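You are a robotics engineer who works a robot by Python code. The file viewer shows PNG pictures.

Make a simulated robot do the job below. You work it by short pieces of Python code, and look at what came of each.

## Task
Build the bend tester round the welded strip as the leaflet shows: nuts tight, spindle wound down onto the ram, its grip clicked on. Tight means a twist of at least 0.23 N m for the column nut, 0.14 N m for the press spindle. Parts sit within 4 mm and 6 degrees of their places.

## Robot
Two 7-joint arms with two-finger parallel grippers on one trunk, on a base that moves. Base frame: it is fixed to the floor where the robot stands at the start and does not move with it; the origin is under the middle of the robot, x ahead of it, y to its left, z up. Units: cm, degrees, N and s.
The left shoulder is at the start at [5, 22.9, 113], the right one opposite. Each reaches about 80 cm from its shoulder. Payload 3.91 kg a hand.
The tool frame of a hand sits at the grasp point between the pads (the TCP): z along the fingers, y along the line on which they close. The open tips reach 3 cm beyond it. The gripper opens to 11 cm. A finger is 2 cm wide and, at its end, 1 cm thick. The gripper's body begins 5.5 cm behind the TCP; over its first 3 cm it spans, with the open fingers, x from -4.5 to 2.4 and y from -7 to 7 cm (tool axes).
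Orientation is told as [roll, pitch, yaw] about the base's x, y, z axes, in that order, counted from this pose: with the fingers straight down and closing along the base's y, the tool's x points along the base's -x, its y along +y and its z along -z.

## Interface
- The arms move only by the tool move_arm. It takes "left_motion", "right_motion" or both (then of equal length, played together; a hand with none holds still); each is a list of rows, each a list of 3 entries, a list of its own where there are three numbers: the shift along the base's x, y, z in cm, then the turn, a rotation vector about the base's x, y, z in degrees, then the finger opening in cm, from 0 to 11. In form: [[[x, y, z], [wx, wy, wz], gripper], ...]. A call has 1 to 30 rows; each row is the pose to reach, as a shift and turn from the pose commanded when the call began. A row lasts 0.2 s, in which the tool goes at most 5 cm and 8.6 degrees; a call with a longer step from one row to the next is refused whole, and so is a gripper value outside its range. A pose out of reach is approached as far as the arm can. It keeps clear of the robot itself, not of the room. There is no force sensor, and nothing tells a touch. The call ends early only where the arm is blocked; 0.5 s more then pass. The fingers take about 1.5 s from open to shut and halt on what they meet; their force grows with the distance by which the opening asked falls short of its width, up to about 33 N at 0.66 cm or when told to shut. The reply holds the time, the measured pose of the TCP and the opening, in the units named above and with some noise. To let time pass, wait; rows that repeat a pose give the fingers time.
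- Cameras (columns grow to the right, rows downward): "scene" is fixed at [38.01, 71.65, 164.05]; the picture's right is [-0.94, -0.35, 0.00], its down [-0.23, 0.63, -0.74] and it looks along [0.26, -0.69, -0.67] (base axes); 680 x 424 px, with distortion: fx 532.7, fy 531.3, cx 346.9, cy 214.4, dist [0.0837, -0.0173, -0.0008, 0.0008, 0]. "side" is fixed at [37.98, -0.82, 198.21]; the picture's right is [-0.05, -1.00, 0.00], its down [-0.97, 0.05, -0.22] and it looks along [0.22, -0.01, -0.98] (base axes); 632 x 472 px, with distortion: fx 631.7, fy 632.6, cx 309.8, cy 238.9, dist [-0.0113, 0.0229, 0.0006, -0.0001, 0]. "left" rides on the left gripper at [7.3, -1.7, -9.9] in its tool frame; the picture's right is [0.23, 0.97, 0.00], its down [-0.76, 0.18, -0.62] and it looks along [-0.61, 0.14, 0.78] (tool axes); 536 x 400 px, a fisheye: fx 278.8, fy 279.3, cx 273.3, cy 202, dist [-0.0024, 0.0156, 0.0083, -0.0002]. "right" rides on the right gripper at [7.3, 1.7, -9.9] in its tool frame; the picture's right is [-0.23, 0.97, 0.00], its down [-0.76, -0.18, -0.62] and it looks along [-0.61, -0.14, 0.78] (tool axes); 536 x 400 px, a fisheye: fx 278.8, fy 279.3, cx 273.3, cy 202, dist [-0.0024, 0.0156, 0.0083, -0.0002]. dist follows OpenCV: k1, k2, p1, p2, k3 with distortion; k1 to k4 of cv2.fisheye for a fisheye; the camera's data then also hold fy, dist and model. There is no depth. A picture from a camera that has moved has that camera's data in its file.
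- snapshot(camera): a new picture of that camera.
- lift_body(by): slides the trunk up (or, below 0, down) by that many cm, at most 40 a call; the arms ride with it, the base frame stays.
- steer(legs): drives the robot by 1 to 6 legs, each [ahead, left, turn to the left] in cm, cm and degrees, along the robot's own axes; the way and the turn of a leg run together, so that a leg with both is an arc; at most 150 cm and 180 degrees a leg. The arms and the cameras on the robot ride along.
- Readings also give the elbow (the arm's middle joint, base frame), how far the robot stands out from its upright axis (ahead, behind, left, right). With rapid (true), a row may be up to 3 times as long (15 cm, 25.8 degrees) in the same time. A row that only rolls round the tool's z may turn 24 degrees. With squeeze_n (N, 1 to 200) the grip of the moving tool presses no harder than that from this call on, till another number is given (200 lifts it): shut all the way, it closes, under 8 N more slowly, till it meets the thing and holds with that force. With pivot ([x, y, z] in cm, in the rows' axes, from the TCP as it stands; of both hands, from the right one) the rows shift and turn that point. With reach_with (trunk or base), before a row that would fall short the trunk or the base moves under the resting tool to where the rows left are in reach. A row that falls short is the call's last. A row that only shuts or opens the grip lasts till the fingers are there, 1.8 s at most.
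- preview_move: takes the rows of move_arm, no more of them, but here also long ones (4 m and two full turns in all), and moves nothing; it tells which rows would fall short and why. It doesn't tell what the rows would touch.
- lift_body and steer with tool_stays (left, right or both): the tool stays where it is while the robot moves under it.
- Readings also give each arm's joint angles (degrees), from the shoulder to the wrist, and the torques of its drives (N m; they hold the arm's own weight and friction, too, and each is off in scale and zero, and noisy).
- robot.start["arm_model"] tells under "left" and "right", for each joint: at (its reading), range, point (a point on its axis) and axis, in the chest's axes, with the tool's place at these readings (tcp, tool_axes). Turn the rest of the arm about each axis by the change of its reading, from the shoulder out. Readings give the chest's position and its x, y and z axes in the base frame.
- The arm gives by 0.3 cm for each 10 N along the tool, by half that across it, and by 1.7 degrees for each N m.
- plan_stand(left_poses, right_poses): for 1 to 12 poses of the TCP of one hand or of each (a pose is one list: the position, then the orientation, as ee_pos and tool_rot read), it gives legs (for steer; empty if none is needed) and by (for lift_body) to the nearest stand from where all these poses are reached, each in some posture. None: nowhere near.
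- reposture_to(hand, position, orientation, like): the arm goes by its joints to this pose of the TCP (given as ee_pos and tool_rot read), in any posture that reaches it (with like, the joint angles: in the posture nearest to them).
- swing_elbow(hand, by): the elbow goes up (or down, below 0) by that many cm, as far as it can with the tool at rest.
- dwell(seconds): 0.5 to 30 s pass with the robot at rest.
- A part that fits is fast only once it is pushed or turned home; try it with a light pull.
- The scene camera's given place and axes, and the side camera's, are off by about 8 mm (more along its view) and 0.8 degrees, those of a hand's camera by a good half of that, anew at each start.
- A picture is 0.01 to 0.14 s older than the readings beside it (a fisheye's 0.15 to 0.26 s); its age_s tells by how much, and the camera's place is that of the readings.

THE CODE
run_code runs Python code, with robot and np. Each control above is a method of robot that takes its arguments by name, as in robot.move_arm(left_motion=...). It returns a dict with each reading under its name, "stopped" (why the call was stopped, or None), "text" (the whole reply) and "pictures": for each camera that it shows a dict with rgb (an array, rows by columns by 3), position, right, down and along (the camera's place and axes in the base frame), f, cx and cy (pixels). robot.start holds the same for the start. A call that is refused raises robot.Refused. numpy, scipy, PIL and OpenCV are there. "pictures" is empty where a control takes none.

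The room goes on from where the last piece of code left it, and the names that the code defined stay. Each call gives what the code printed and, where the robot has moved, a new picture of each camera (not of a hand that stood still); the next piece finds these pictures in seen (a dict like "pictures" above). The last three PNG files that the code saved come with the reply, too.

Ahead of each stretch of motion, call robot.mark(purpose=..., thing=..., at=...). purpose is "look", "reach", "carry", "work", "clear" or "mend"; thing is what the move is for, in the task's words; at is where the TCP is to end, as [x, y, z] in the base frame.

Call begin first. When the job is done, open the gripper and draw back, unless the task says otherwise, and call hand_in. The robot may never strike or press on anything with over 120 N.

Request:
begin()

```text
The code runs in /workdir/runs/start0.
clock: 0.0
left_ee_pos: [26.2, 11.93, 120.27]
left_tool_rot: [0.0, 0.0, 0.0]
left_grip_width: 11.0
left_joint angles: [114.9, 33.1, -60.1, 116.5, -47.9, 115.2, -80.9]
left_joint torques: [7.71, -1.13, 3.88, -2.91, 0.13, -0.09, 0.01]
left_elbow: [28.74, 38.46, 125.37]
right_ee_pos: [37.64, -17.62, 116.77]
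right_tool_rot: [-0.1, 0.0, 0.1]
right_grip_width: 11.02
right_joint angles: [110.9, 42.5, -72.3, 105.3, -64.5, 115.2, -108.9]
right_joint torques: [10.89, -1.32, 3.65, -1.46, 0.1, -0.03, -0.07]
right_elbow: [27.4, -42.12, 122.28]
trunk travel left (down, up): [-35.0, 15.3]
robot x, y, heading: [-0.14, -0.15, -0.1]
stands out: [42.2, 29.5, 45.3, 49.2]
chest position: [-0.03, 0.04, 113.0]
chest axes: [[1.0, 0.0, 0.0], [0.0, 1.0, 0.0], [0.0, 0.0, 1.0]]
at 0 s; pictures: scene, right, left, side
```

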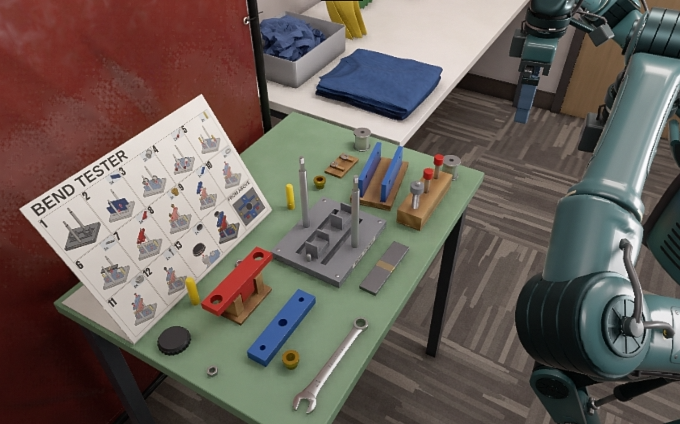

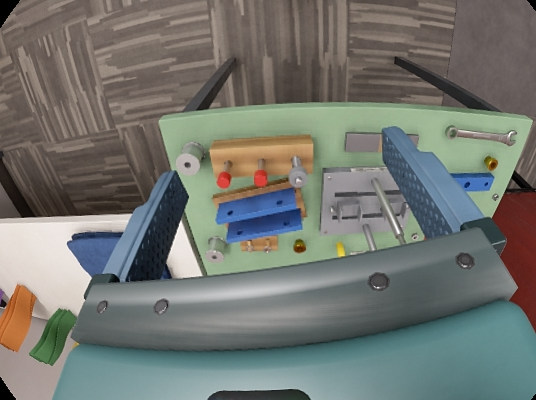

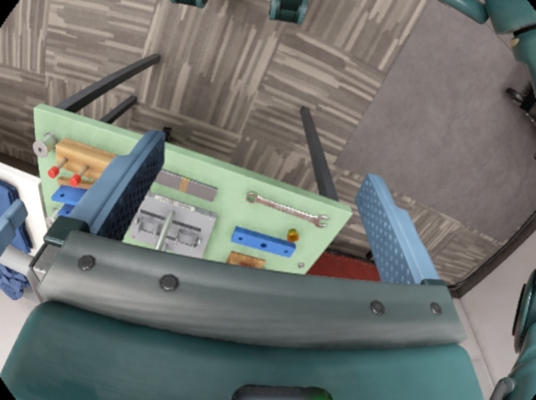

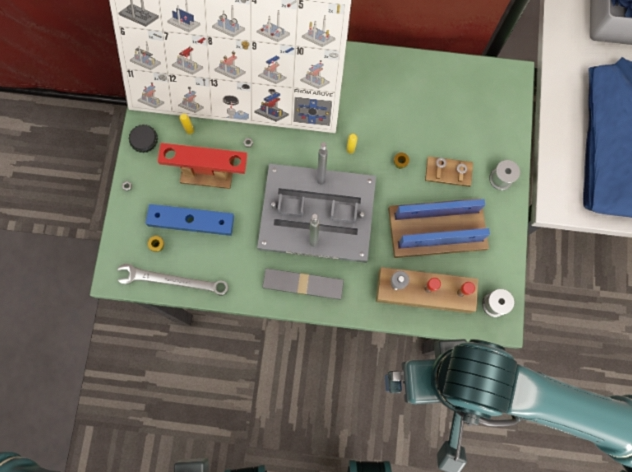

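```python
from PIL import Image
import cv2, time
print(robot.start.keys())
print(robot.start['arm_model'])
P=robot.start['pictures']
for k,v in P.items():
    print(k,{a:b for a,b in v.items() if a!='rgb'})
def crop(img,box,s,name):
    im=Image.fromarray(img).crop(box); im=im.resize((int(im.width*s),int(im.height*s)),Image.LANCZOS); im.save(name)
crop(P['scene']['rgb'],(10,85,290,350),5,'a.png')
crop(P['side']['rgb'],(100,0,360,140),6,'b.png')
crop(P['side']['rgb'],(80,100,540,340),3.5,'c.png')
```

```text
dict_keys(['stopped', 'text', 'clock', 'left_ee_pos', 'left_tool_rot', 'left_grip_width', 'left_joint angles', 'left_joint torques', 'left_elbow', 'right_ee_pos', 'right_tool_rot', 'right_grip_width', 'right_joint angles', 'right_joint torques', 'right_elbow', 'trunk travel left (down, up)', 'robot x, y, heading', 'stands out', 'chest position', 'chest axes', 'pictures', 'arm_model'])
{'left': {'at': [114.94, 33.09, -60.13, 116.47, -47.93, 115.16, -80.94], 'range': [[-66.0, 170.0], [-23.0, 147.0], [-147.0, 147.0], [2.0, 144.0], [-164.0, 164.0], [-115.0, 115.0], [-172.0, 172.0]], 'point': [[5.0, 16.46, 0.0], [5.0, 22.9, 0.0], [12.07, 27.98, 3.29], [28.99, 38.37, 12.25], [29.18, 30.12, 17.55], [26.27, 11.89, 26.23], [26.27, 11.89, 20.73]], 'axis': [[0.0, -1.0, 0.0], [-0.4216, 0.0, 0.9068], [-0.7597, -0.5459, -0.3533], [0.6122, -0.4173, -0.6716], [0.1424, 0.8937, -0.4255], [0.9875, -0.1573, 0.0001], [-0.0001, 0.0004, 1.0]], 'slides': [False, False, False, False, False, False, False], 'tcp': [26.28, 11.88, 7.23], 'tool_axes': [[-1.0, -0.0002, -0.0001], [-0.0002, 1.0, -0.0004], [0.0001, -0.0004, -1.0]]}, 'right': {'at': [110.91, 42.45, -72.29, 105.3, -64.51, 115.16, -108.89], 'range': [[-66.0, 170.0], [-23.0, 147.0], [-147.0, 147.0], [2.0, 144.0], [-164.0, 164.0], [-115.0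, 115.0], [-172.0, 172.0]], 'point': [[5.0, -16.46, 0.0], [5.0, -22.9, 0.0], [11.41, -29.18, 2.45], [27.35, -42.42, 9.19], [31.75, -35.13, 14.06], [37.72, -17.67, 22.75], [37.73, -17.66, 17.25]], 'axis': [[0.0, -1.0, 0.0], [0.3569, 0.0, -0.9341], [0.6892, -0.675, 0.2633], [-0.5318, -0.2244, 0.8166], [0.2928, 0.8561, 0.4259], [-0.9462, 0.3237, -0.0002], [0.0004, 0.0006, -1.0]], 'slides': [False, False, False, False, False, False, False], 'tcp': [37.73, -17.65, 3.75], 'tool_axes': [[-1.0, 0.0, -0.0004], [0.0, 1.0, 0.0006], [0.0004, 0.0006, -1.0]]}}
scene {'position': array([ 38.01,  71.65, 164.05]), 'right': array([-0.9371, -0.349 ,  0.    ]), 'down': array([-0.2348,  0.6305, -0.7398]), 'along': array([ 0.2582, -0.6933, -0.6728]), 'f': 532.7, 'cx': 346.9, 'cy': 214.4, 'fy': 531.3, 'dist': array([ 0.0837, -0.0173, -0.0008,  0.0008,  0.    ]), 'model': 'radial', 'age_s': 0.027}
right {'position': array([ 30.35, -15.95, 126.52]), 'right': array([ 2.268e-01,  9.740e-01, -4.000e-04]), 'down': array([ 0.7609, -0.1769,  0.6242]), 'along': array([ 0.6079, -0.1418, -0.7813]), 'f': 278.8, 'cx': 273.3, 'cy': 202.0, 'fy': 279.3, 'dist': array([-0.0024,  0.0156,  0.0083, -0.0002]), 'model': 'fisheye', 'age_s': 0.21}
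left {'position': array([ 19.07,  10.16, 130.12]), 'right': array([-2.273e-01,  9.738e-01, -7.000e-04]), 'down': array([0.7616, 0.1783, 0.623 ]), 'along': array([ 0.6068,  0.1411, -0.7822]), 'f': 278.8, 'cx': 273.3, 'cy': 202.0, 'fy': 279.3, 'dist': array([-0.0024,  0.0156,  0.0083, -0.0002]), 'model': 'fisheye', 'age_s': 0.2}
side {'position': array([ 37.98,  -0.82, 198.21]), 'right': array([-0.0499, -0.9988,  0.    ]), 'down': array([-0.9746,  0.0487, -0.2186]), 'along': array([ 0.2183, -0.0109, -0.9758]), 'f': 631.7, 'cx': 309.8, 'cy': 238.9, 'fy': 632.6, 'dist': array([-0.0113,  0.0229,  0.0006, -0.0001,  0.    ]), 'model': 'radial', 'age_s': 0.042}
at 0 s; pictures: a.png, b.png, c.png
```

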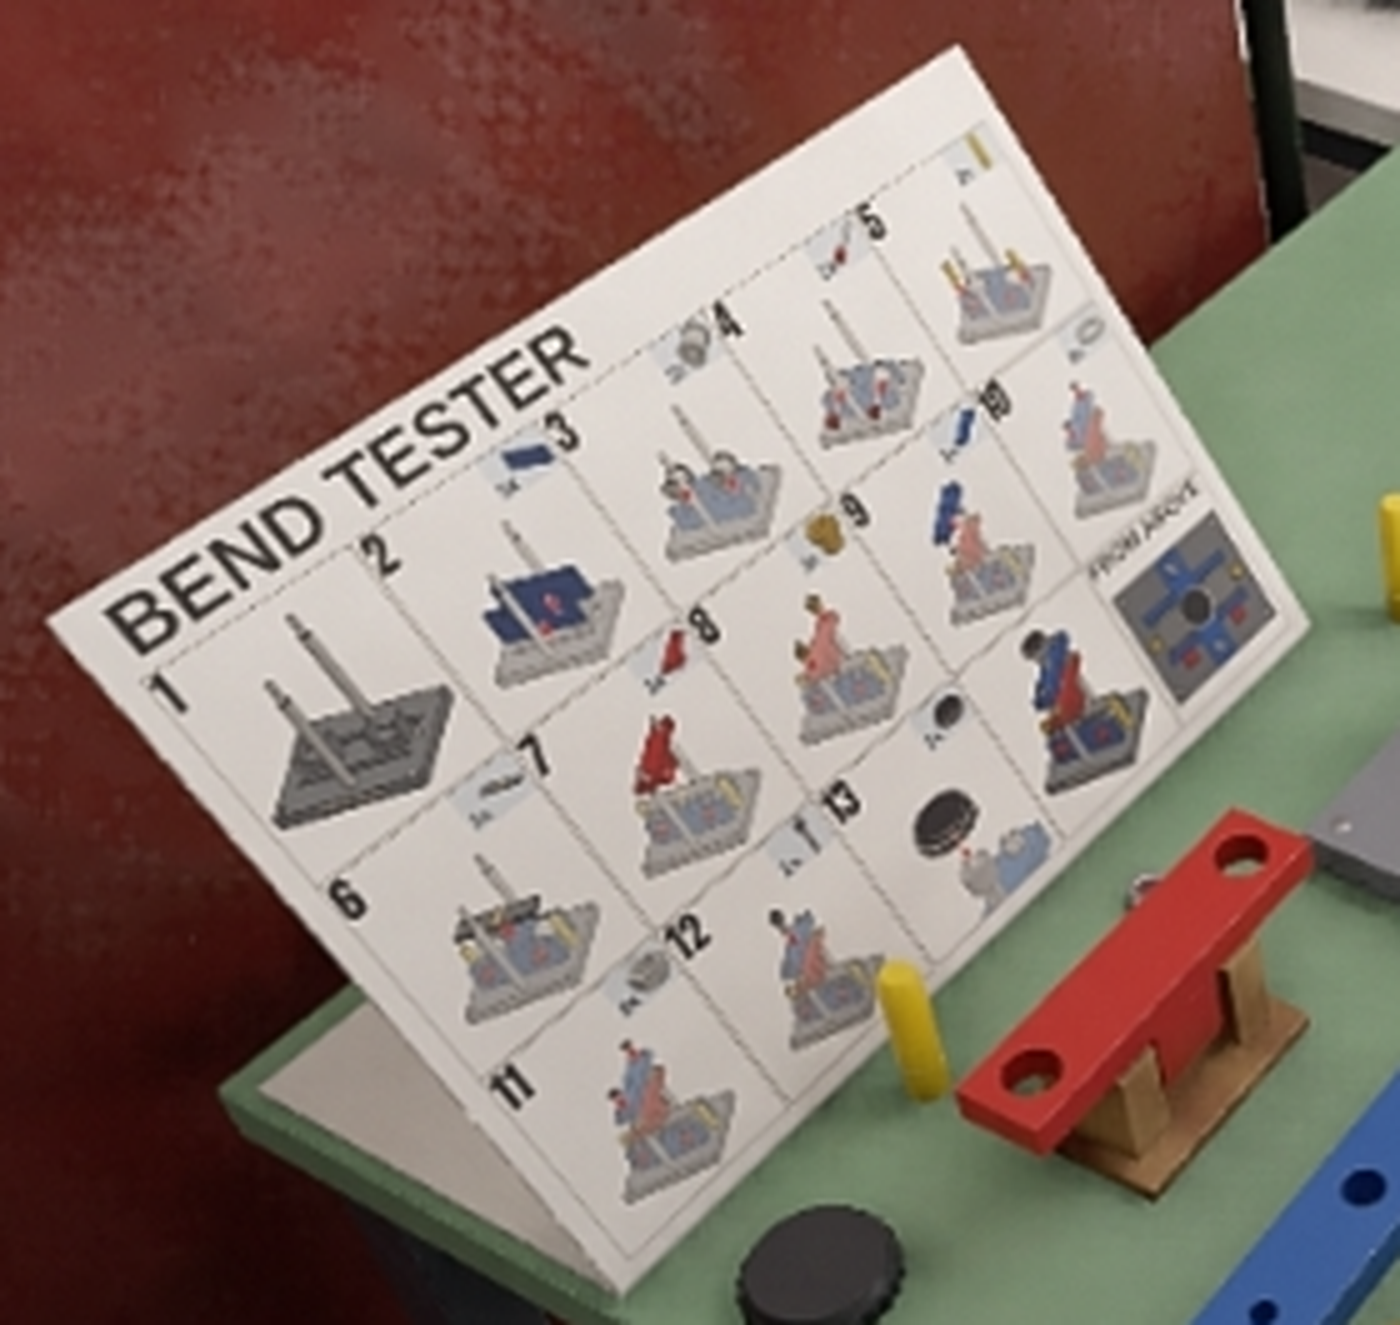

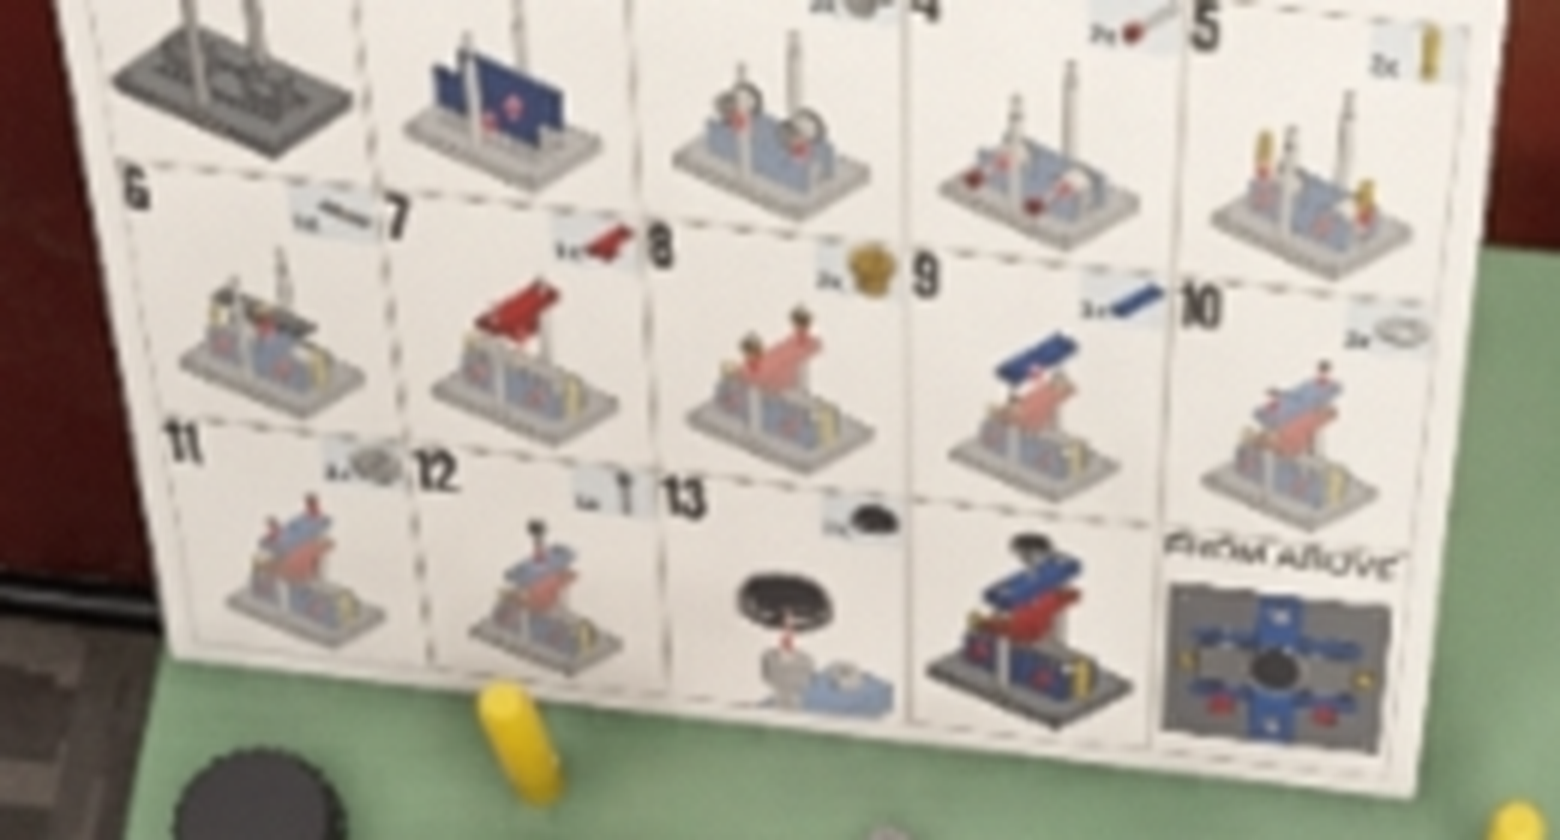

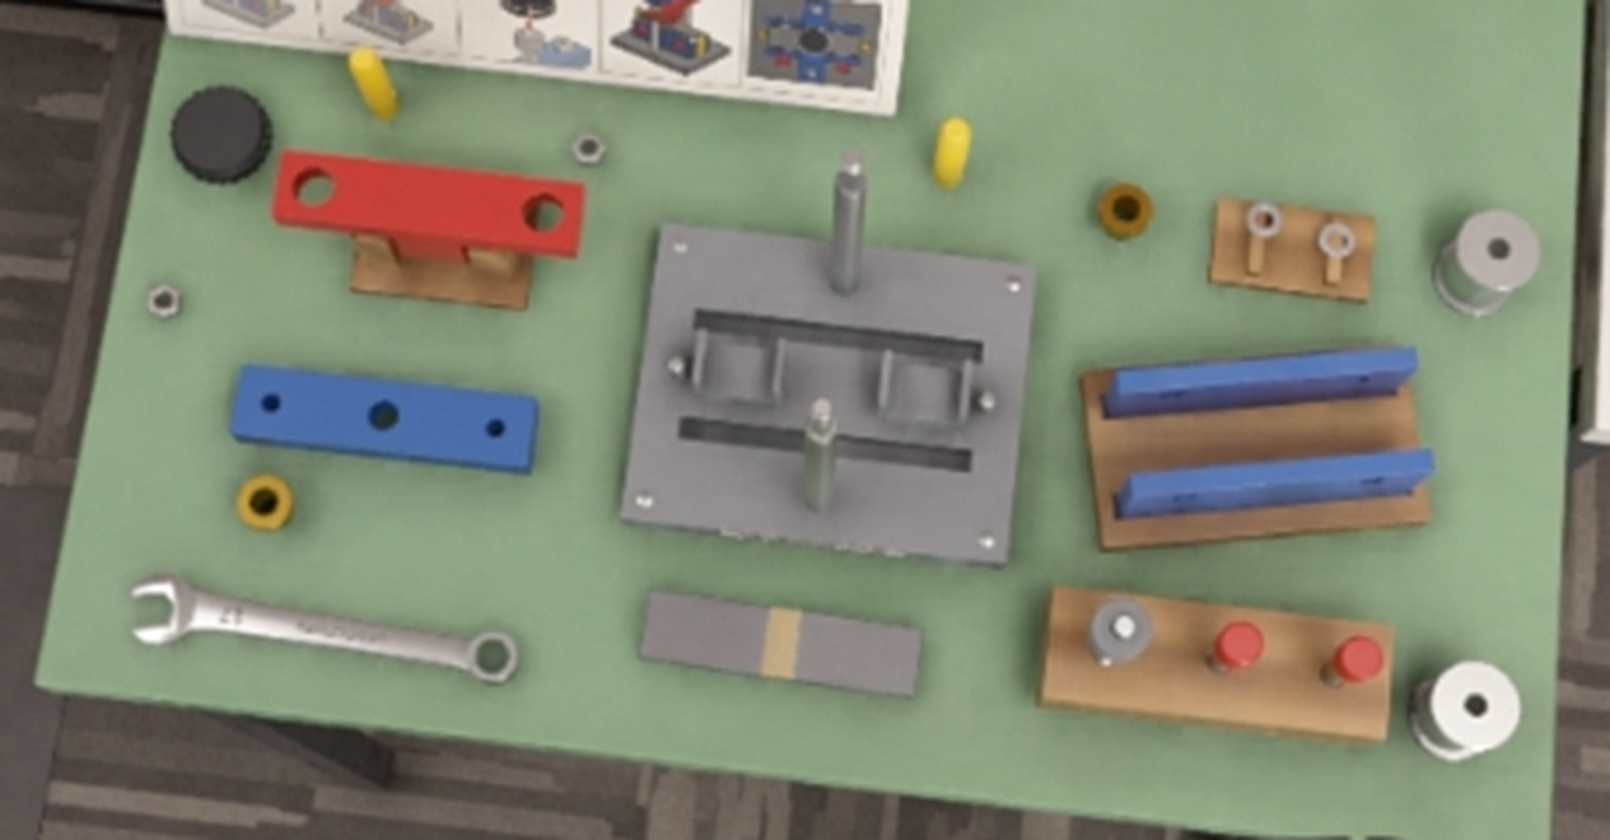

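```python
def snap(c):
    r=robot.snapshot(camera=c); return r['pictures'][c]
def avg(c,n=8):
    ps=[snap(c) for i in range(n)]
    p=dict(ps[-1]); p['rgb']=np.clip(np.mean([q['rgb'].astype(float) for q in ps],0)+.5,0,255).astype(np.uint8)
    for k in ['position','right','down','along']:
        p[k]=np.mean([q[k] for q in ps],0)
    return p
t=time.time()
S0={c:avg(c,10) for c in ['scene','side','right','left']}
print(time.time()-t)
print(robot.snapshot(camera='side')['text'])
crop(S0['scene']['rgb'],(260,110,490,310),6,'a.png')
crop(S0['scene']['rgb'],(140,230,400,424),6,'b.png')
crop(S0['right']['rgb'],(160,110,430,280),6,'c.png')
```

```text
24.09833264350891
taken
at 0 s; pictures: a.png, b.png, c.png
```

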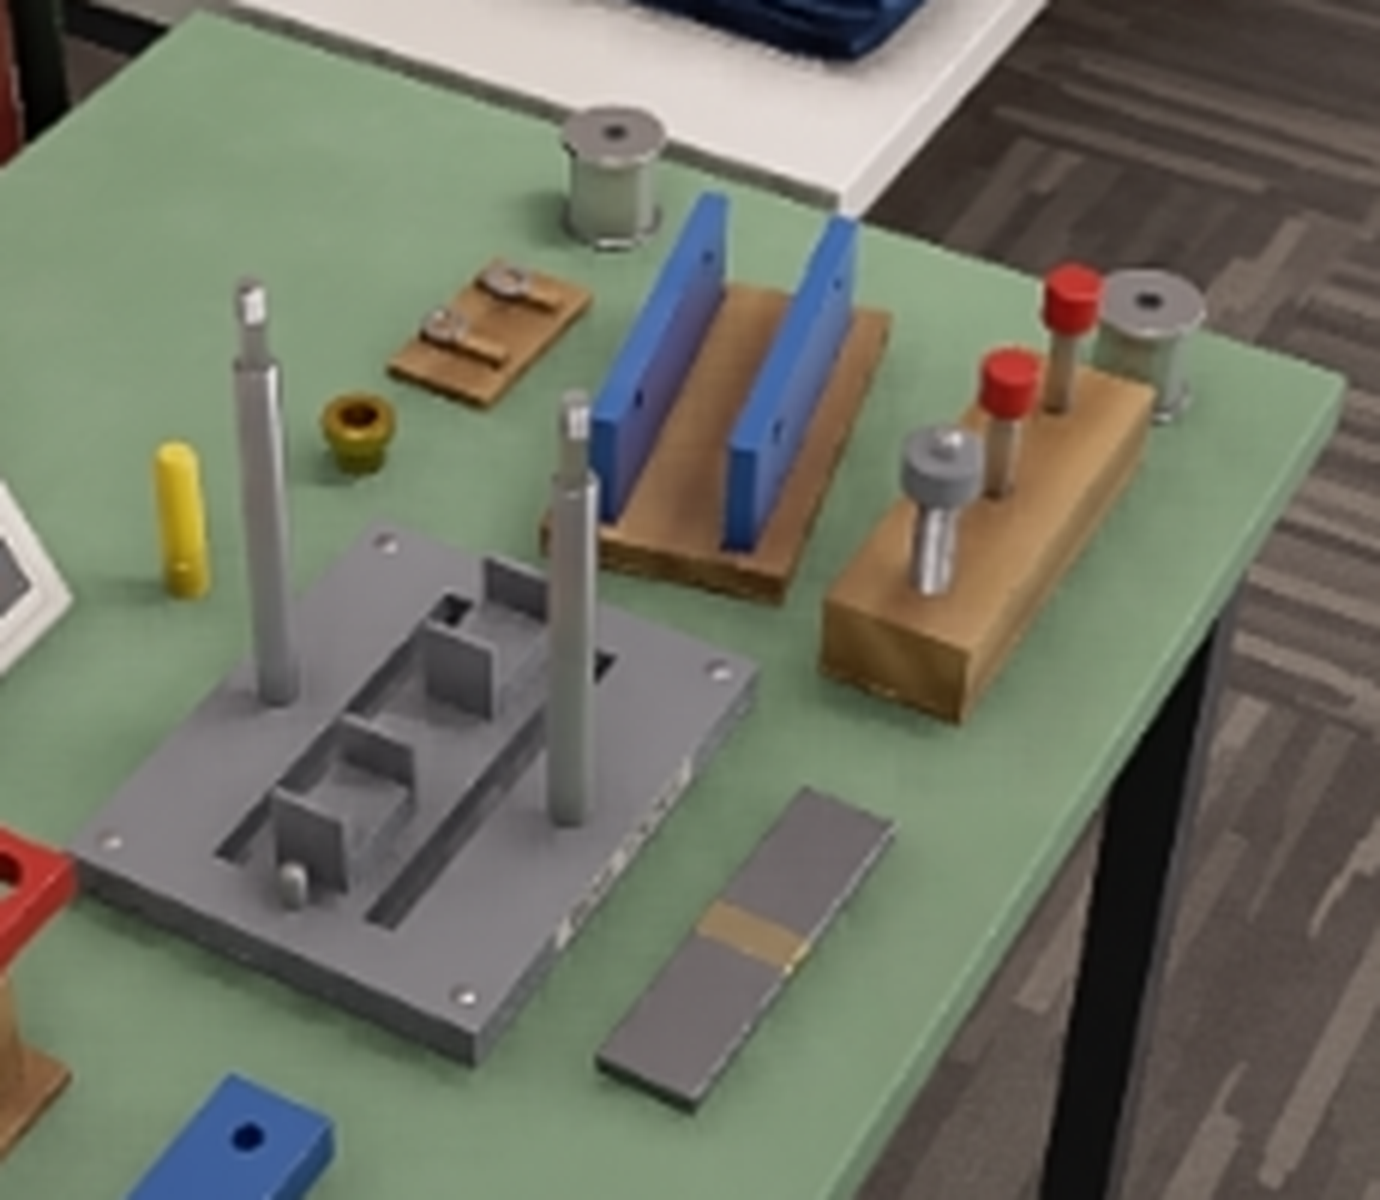

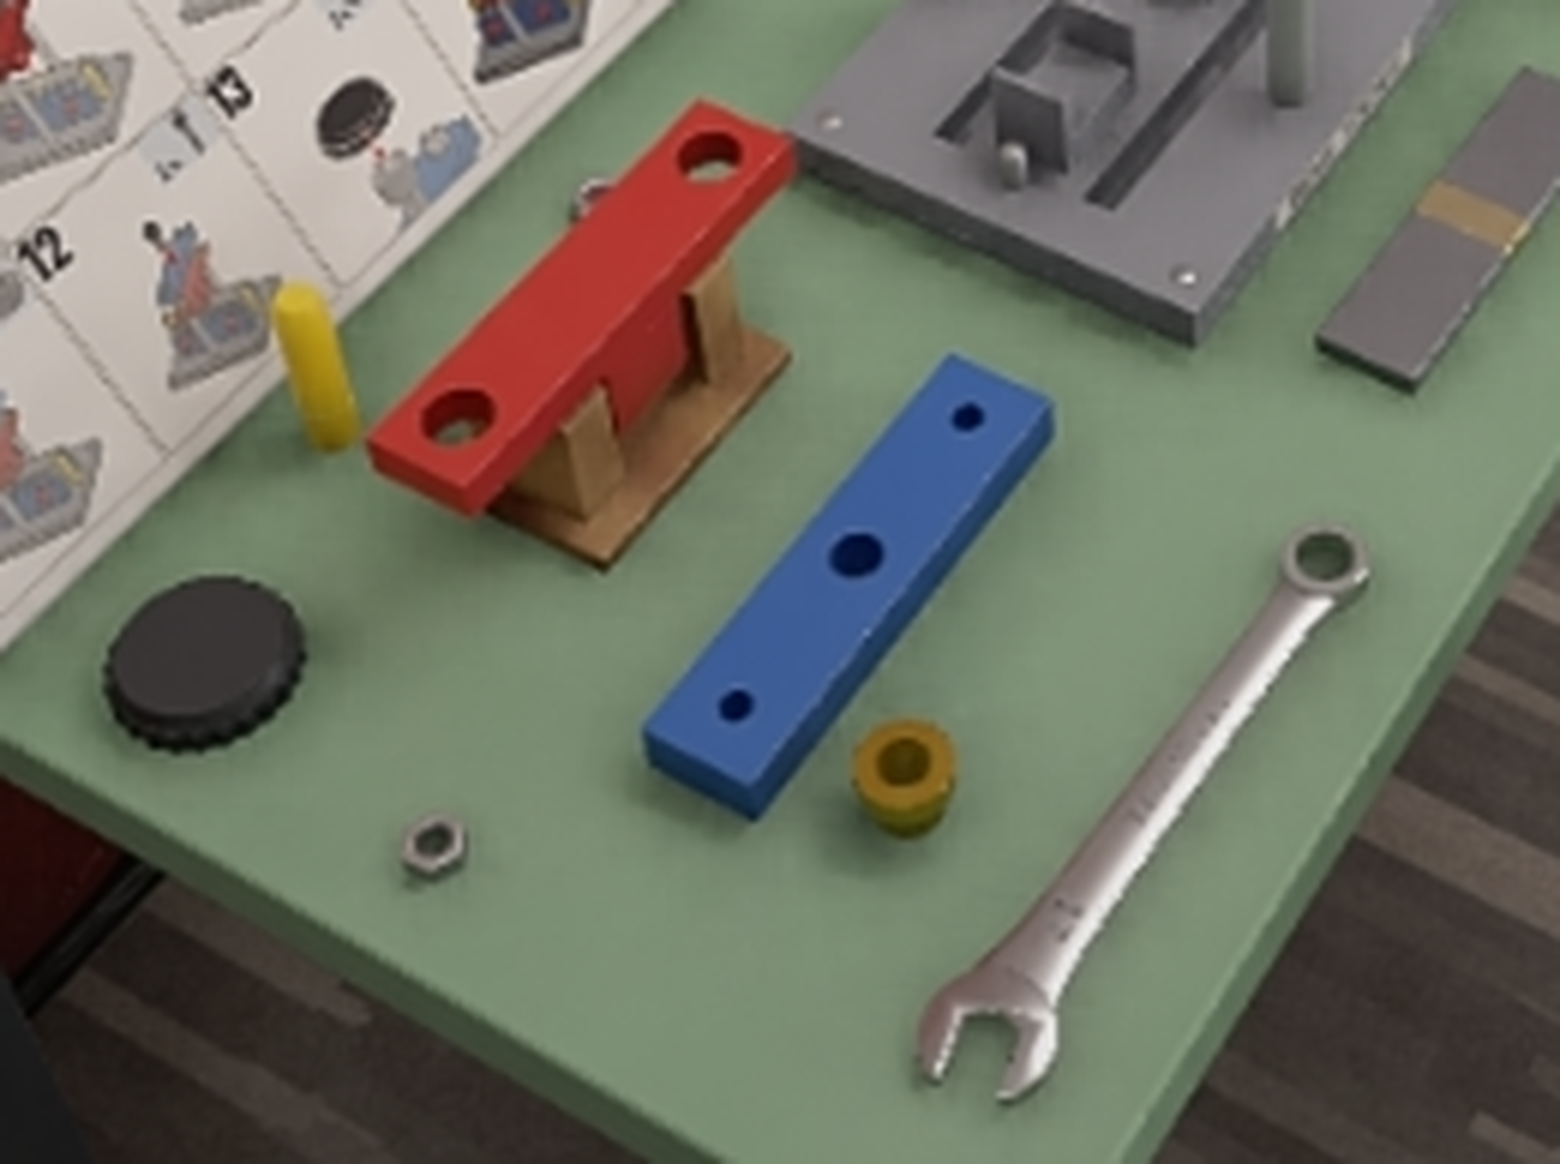

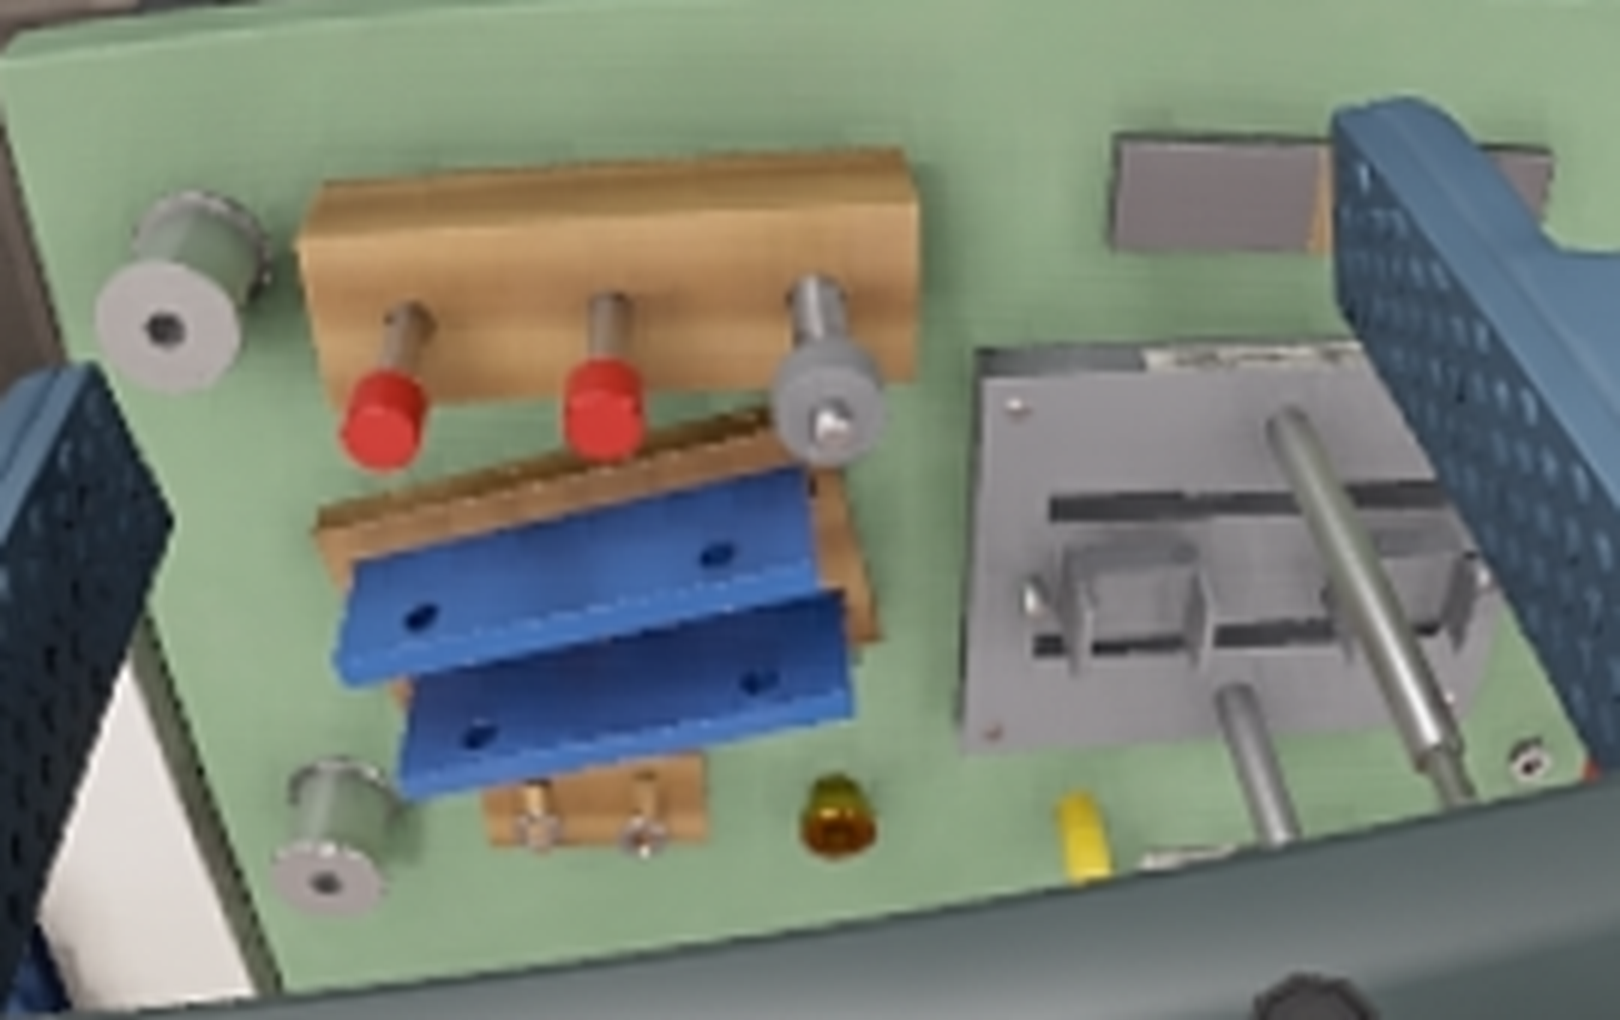

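```python
def undist(p,uv):
    uv=np.array(uv,float).reshape(-1,1,2)
    K=np.array([[p['f'],0,p['cx']],[0,p['fy'],p['cy']],[0,0,1.]])
    if p['model']=='fisheye': n=cv2.fisheye.undistortPoints(uv,K,np.array(p['dist'],float))
    else: n=cv2.undistortPoints(uv,K,np.array(p['dist'],float))
    return n.reshape(-1,2)
def Rcam(p):
    M=np.array([p['right'],p['down'],p['along']],float).T
    U,s,Vt=np.linalg.svd(M); return U@Vt
def rays(p,uv):
    n=undist(p,uv); d=np.c_[n,np.ones(len(n))]@Rcam(p).T
    return d/np.linalg.norm(d,axis=1)[:,None]
def projc(p,c):
    c=np.atleast_2d(c)
    d=p['dist']
    if p['model']=='fisheye':
        r=np.hypot(c[:,0],c[:,1]); th=np.arctan2(r,c[:,2])
        td=th*(1+d[0]*th**2+d[1]*th**4+d[2]*th**6+d[3]*th**8)
        x=c[:,0]*td/np.maximum(r,1e-9); y=c[:,1]*td/np.maximum(r,1e-9)
    else:
        a=c[:,0]/c[:,2]; b=c[:,1]/c[:,2]; r2=a*a+b*b
        k=1+d[0]*r2+d[1]*r2**2+d[4]*r2**3
        x=a*k+2*d[2]*a*b+d[3]*(r2+2*a*a); y=b*k+d[2]*(r2+2*b*b)+2*d[3]*a*b
    return np.c_[p['f']*x+p['cx'],p['fy']*y+p['cy']]
def proj(p,X):
    X=np.atleast_2d(np.array(X,float))
    return projc(p,(X-p['position'])@Rcam(p))
def onz(p,uv,z):
    d=rays(p,uv); t=(z-p['position'][2])/d[:,2]
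    return p['position']+d*t[:,None]
def tri(obs):
    A=np.zeros((3,3)); b=np.zeros(3); L=[]
    for p,uv in obs:
        d=rays(p,uv)[0]; M=np.eye(3)-np.outer(d,d); A+=M; b+=M@p['position']; L.append((M,p['position']))
    X=np.linalg.solve(A,b)
    return X,[round(float(np.linalg.norm(M@(X-o))),2) for M,o in L]
def plane_view(p,O,U,V,w,h,s):
    xs,ys=np.meshgrid(np.arange(int(w*s))/s,np.arange(int(h*s))/s)
    X=np.array(O)+xs.reshape(-1,1)*np.array(U)+ys.reshape(-1,1)*np.array(V)
    uv=proj(p,X).astype(np.float32).reshape(xs.shape+(2,))
    return cv2.remap(p['rgb'],uv[...,0],uv[...,1],cv2.INTER_LANCZOS4)
np.set_printoptions(precision=2,suppress=True,linewidth=160)
sc,sd=S0['scene'],S0['side']
BL,e=tri([(sc,(134.5,343.5)),(sd,(128.3,109.3))]);print(BL,e)
BR,e=tri([(sc,(271.5,209.5)),(sd,(335.5,132.5))]);print(BR,e)
src=np.float32([[19.0,208.5],[201.2,93.2],[271.5,209.5],[134.5,343.5]])
n=undist(sc,src).astype(np.float32)
W,H=2100,1500
Hm=cv2.getPerspectiveTransform(np.float32([[0,0],[W,0],[W,H],[0,H]]),n)
xs,ys=np.meshgrid(np.arange(W),np.arange(H))
c=np.c_[xs.ravel(),ys.ravel(),np.ones(W*H)]@Hm.T
uv=projc(sc,c/c[:,2:]).astype(np.float32).reshape(H,W,2)
L=cv2.remap(sc['rgb'],uv[...,0],uv[...,1],cv2.INTER_LANCZOS4)
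Image.fromarray(L).save('a.png')
crop(sd['rgb'],(110,0,240,125),12,'b.png')
crop(sd['rgb'],(220,0,350,135),12,'c.png')
```

```text
[92.42 32.57 82.12] [0.46, 0.46]
[85.61 -8.1  82.2 ] [0.6, 0.6]
at 0 s; pictures: b.png, c.png
```

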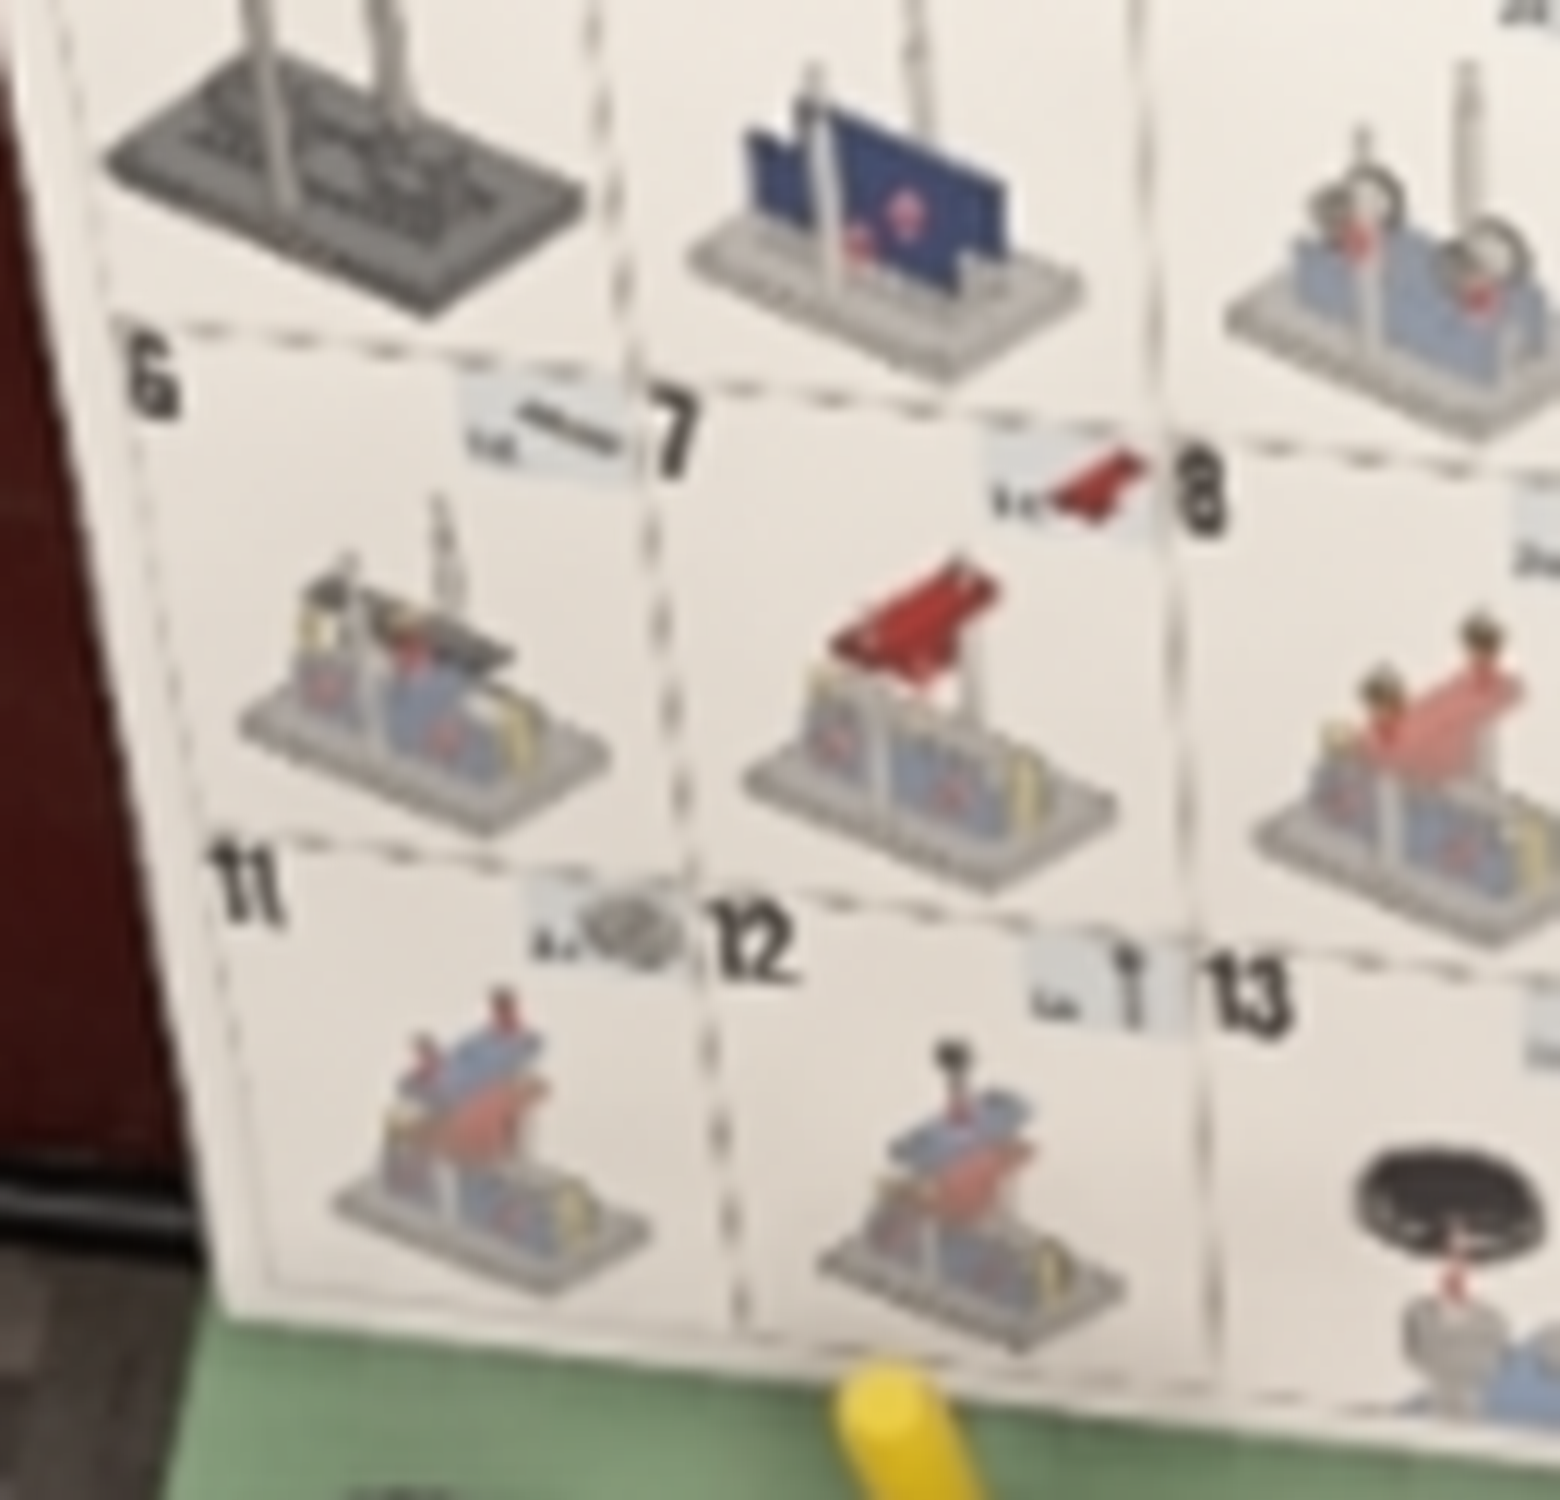

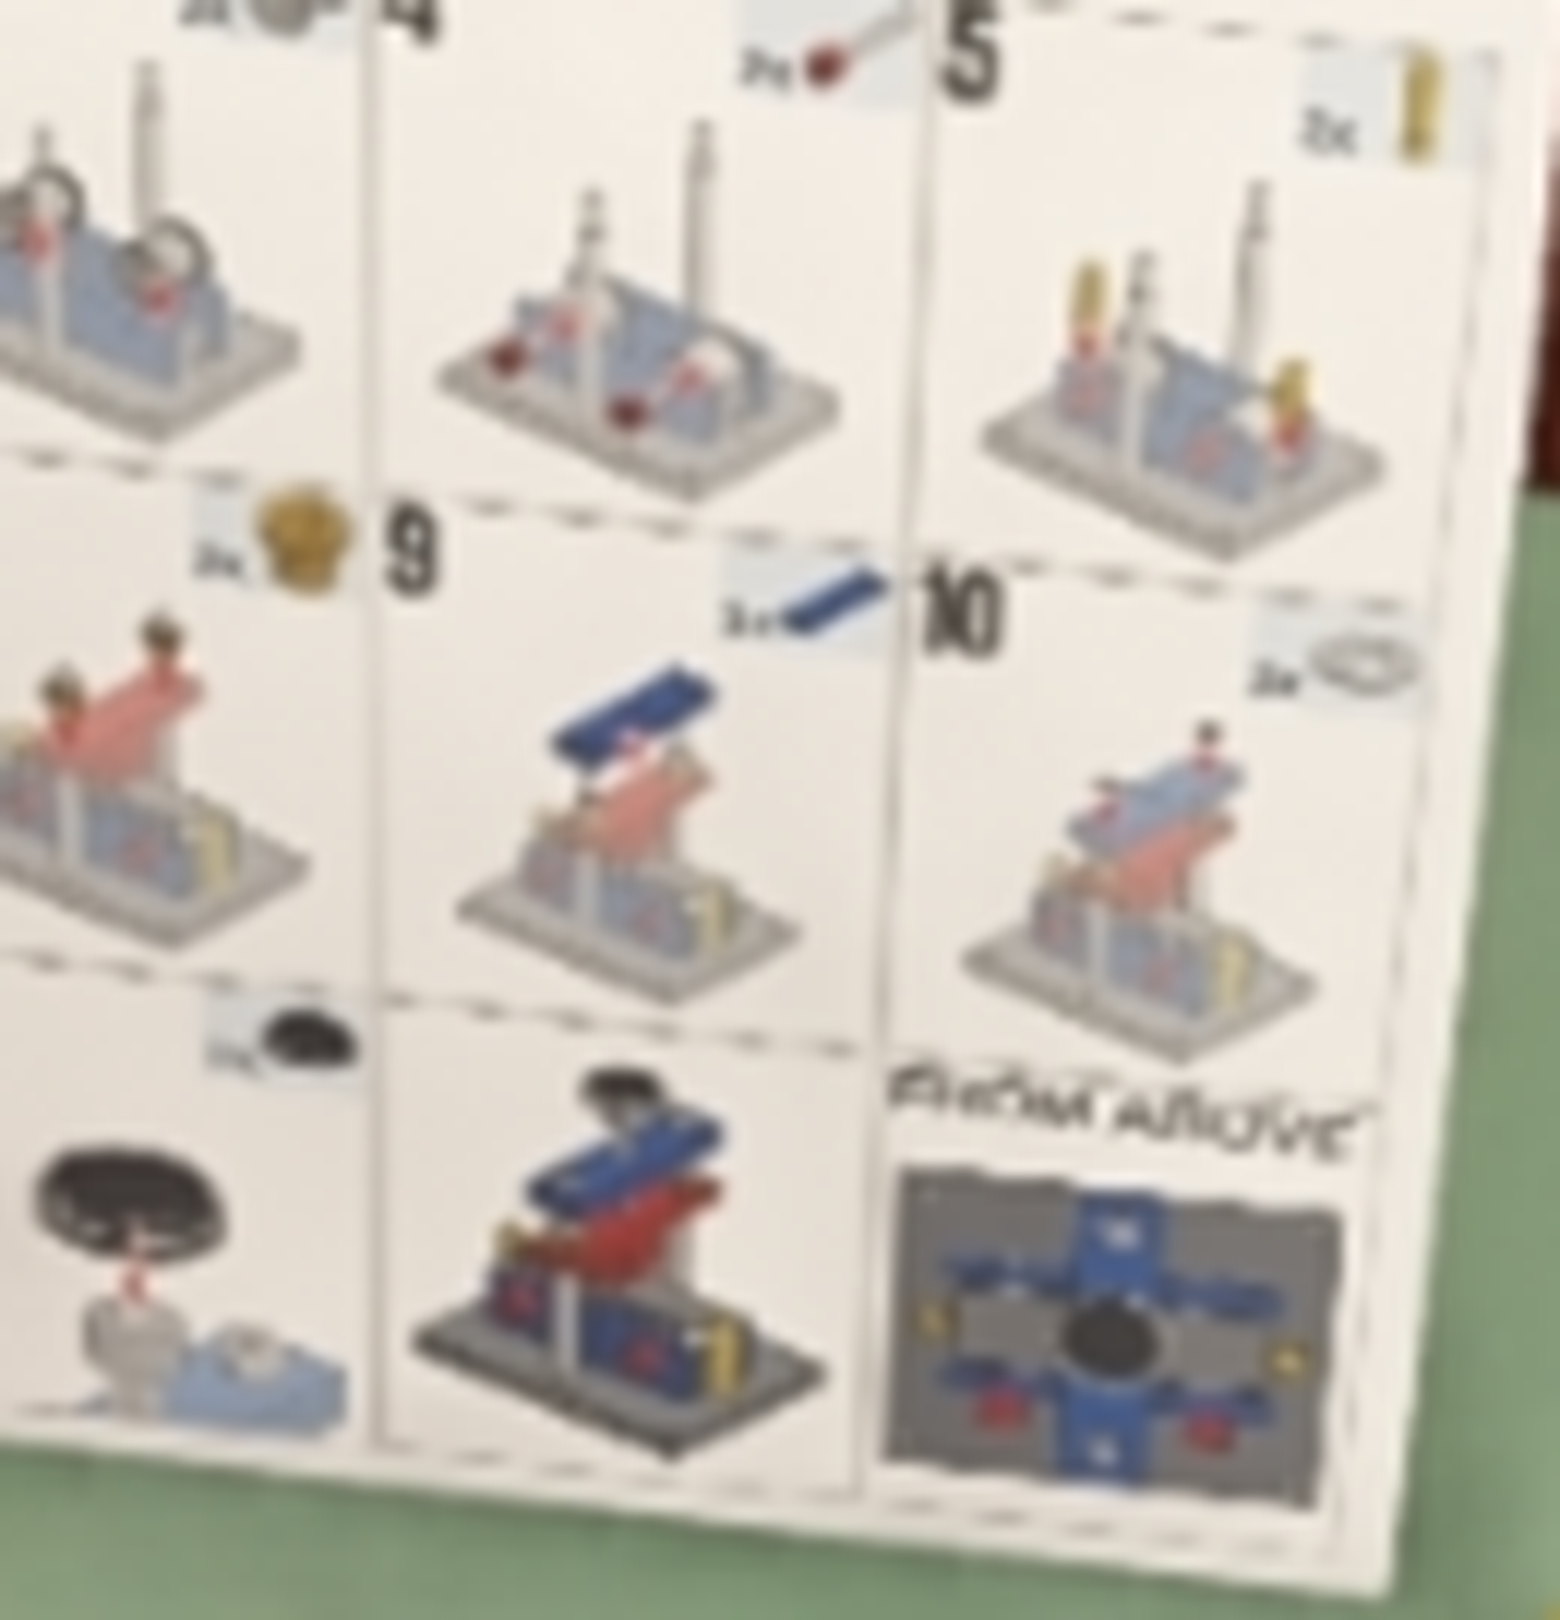

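```python
Image.fromarray(L).resize((1680,1200),Image.LANCZOS).save('a.png')
```

```text
at 0 s; pictures: a.png
```

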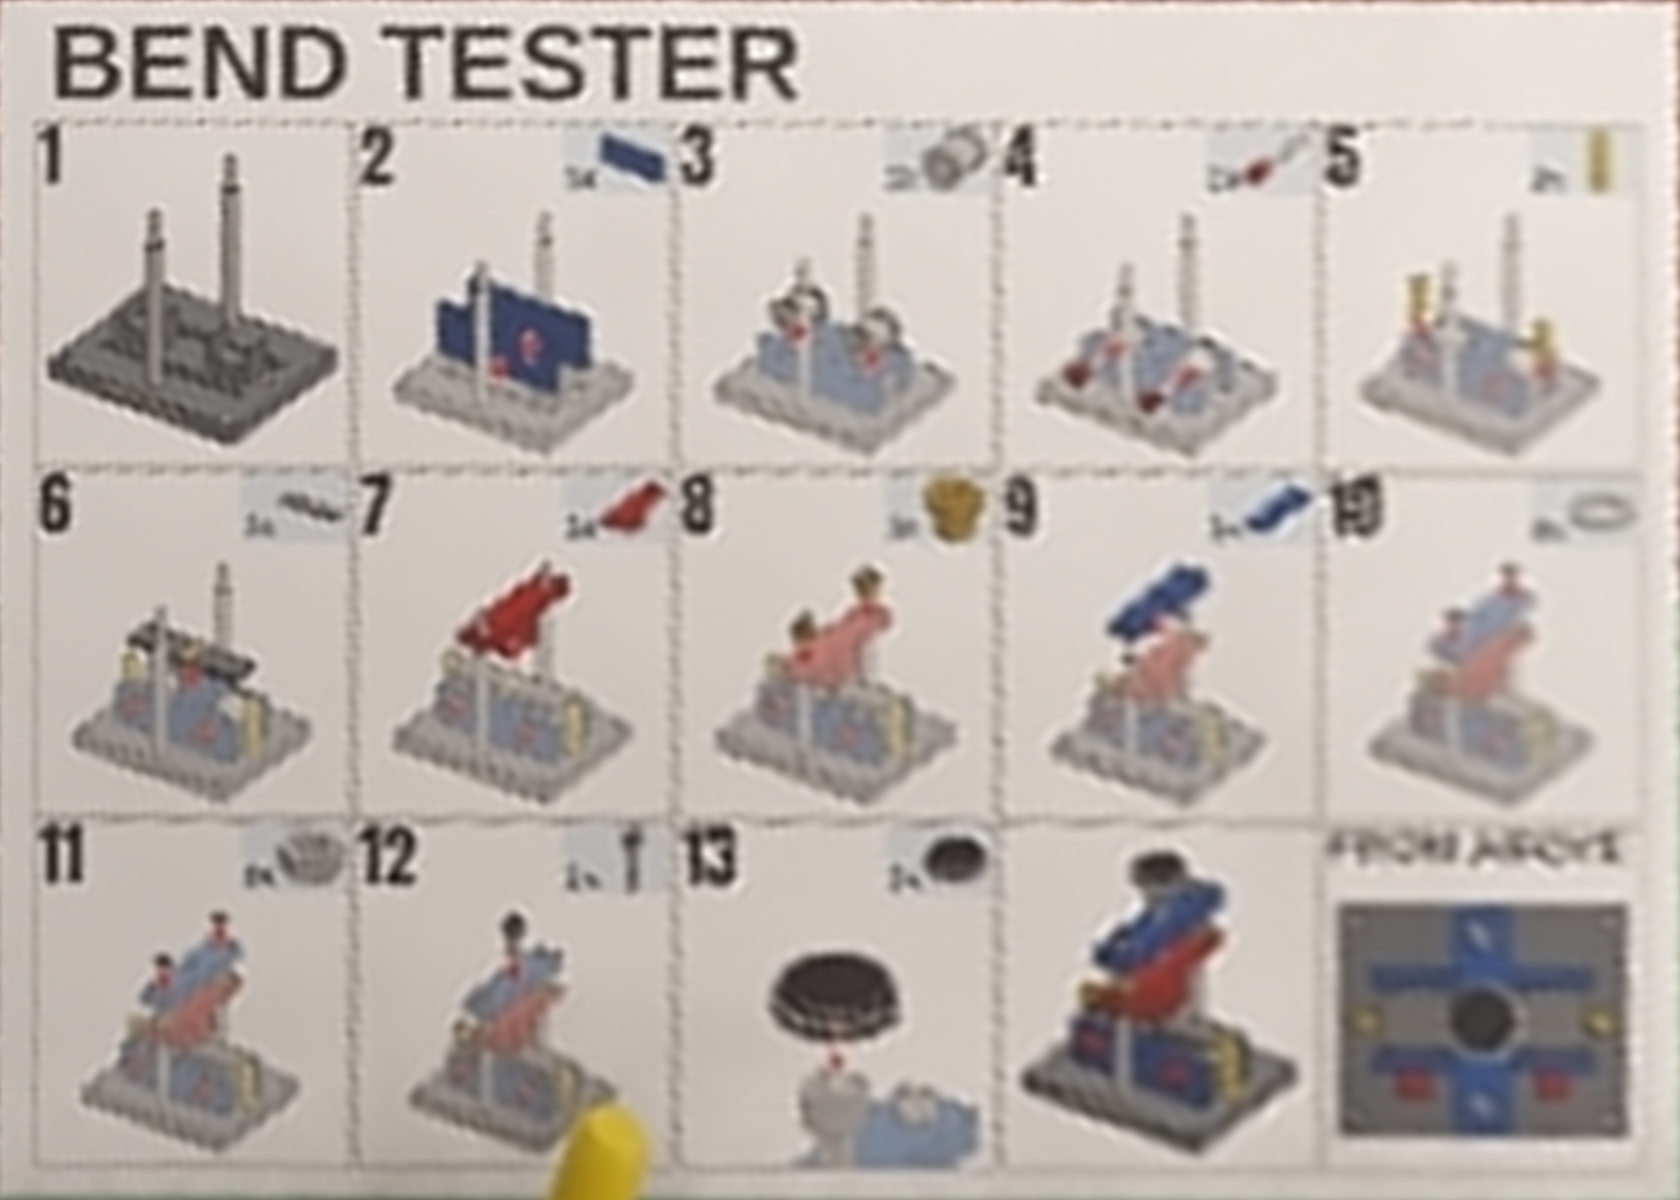

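```python
from PIL import ImageDraw, ImageFont
try: FONT=ImageFont.load_default(size=16)
except Exception as e: FONT=ImageFont.load_default(); print(e)
def zoom(p,box,name=None,s=None,pts=None,lines=None,step=10,gain=1.0,W=1400):
    x0,y0,x1,y1=[int(round(b)) for b in box]
    if s is None: s=max(1,int(min(W/(x1-x0),W*0.85/(y1-y0))))
    img=p['rgb'] if isinstance(p,dict) else p
    im=Image.fromarray(img).crop((x0,y0,x1,y1)).resize(((x1-x0)*s,(y1-y0)*s),Image.BICUBIC)
    if gain!=1: im=Image.fromarray(np.clip(255*(np.array(im)/255.)**(1/gain),0,255).astype(np.uint8))
    d=ImageDraw.Draw(im)
    f=lambda u,v:((u-x0+.5)*s-.5,(v-y0+.5)*s-.5)
    for u in range(-(-x0//step)*step,x1,step):
        X,_=f(u,0); d.line([X,0,X,8],fill=(255,255,0)); d.text((X+2,8),str(u),fill=(255,255,0),font=FONT,stroke_width=1,stroke_fill=(0,0,0))
    for v in range(-(-y0//step)*step,y1,step):
        _,Y=f(0,v); d.line([0,Y,8,Y],fill=(255,255,0)); d.text((10,Y-8),str(v),fill=(255,255,0),font=FONT,stroke_width=1,stroke_fill=(0,0,0))
    if pts is not None:
        for u,v in np.atleast_2d(pts):
            X,Y=f(u,v); d.line([X-5,Y,X+5,Y],fill=(255,0,255)); d.line([X,Y-5,X,Y+5],fill=(255,0,255))
    if lines is not None:
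        for l in lines:
            d.line([f(u,v) for u,v in l],fill=(255,0,255))
    if name: im.save(name)
    print('zoom',name,'origin',x0,y0,'scale',s)
    return im
def Z(x0,y0,s):
    return lambda X,Y:(x0+(X+.5)/s-.5,y0+(Y+.5)/s-.5)
zoom(sd,(250,130,390,310),'a.png',s=8)
zoom(sd,(370,140,530,330),'b.png',s=8)
zoom(sd,(105,105,265,305),'c.png',s=7)
```

```text
zoom a.png origin 250 130 scale 8
zoom b.png origin 370 140 scale 8
zoom c.png origin 105 105 scale 7
at 0 s; pictures: a.png, b.png, c.png
```

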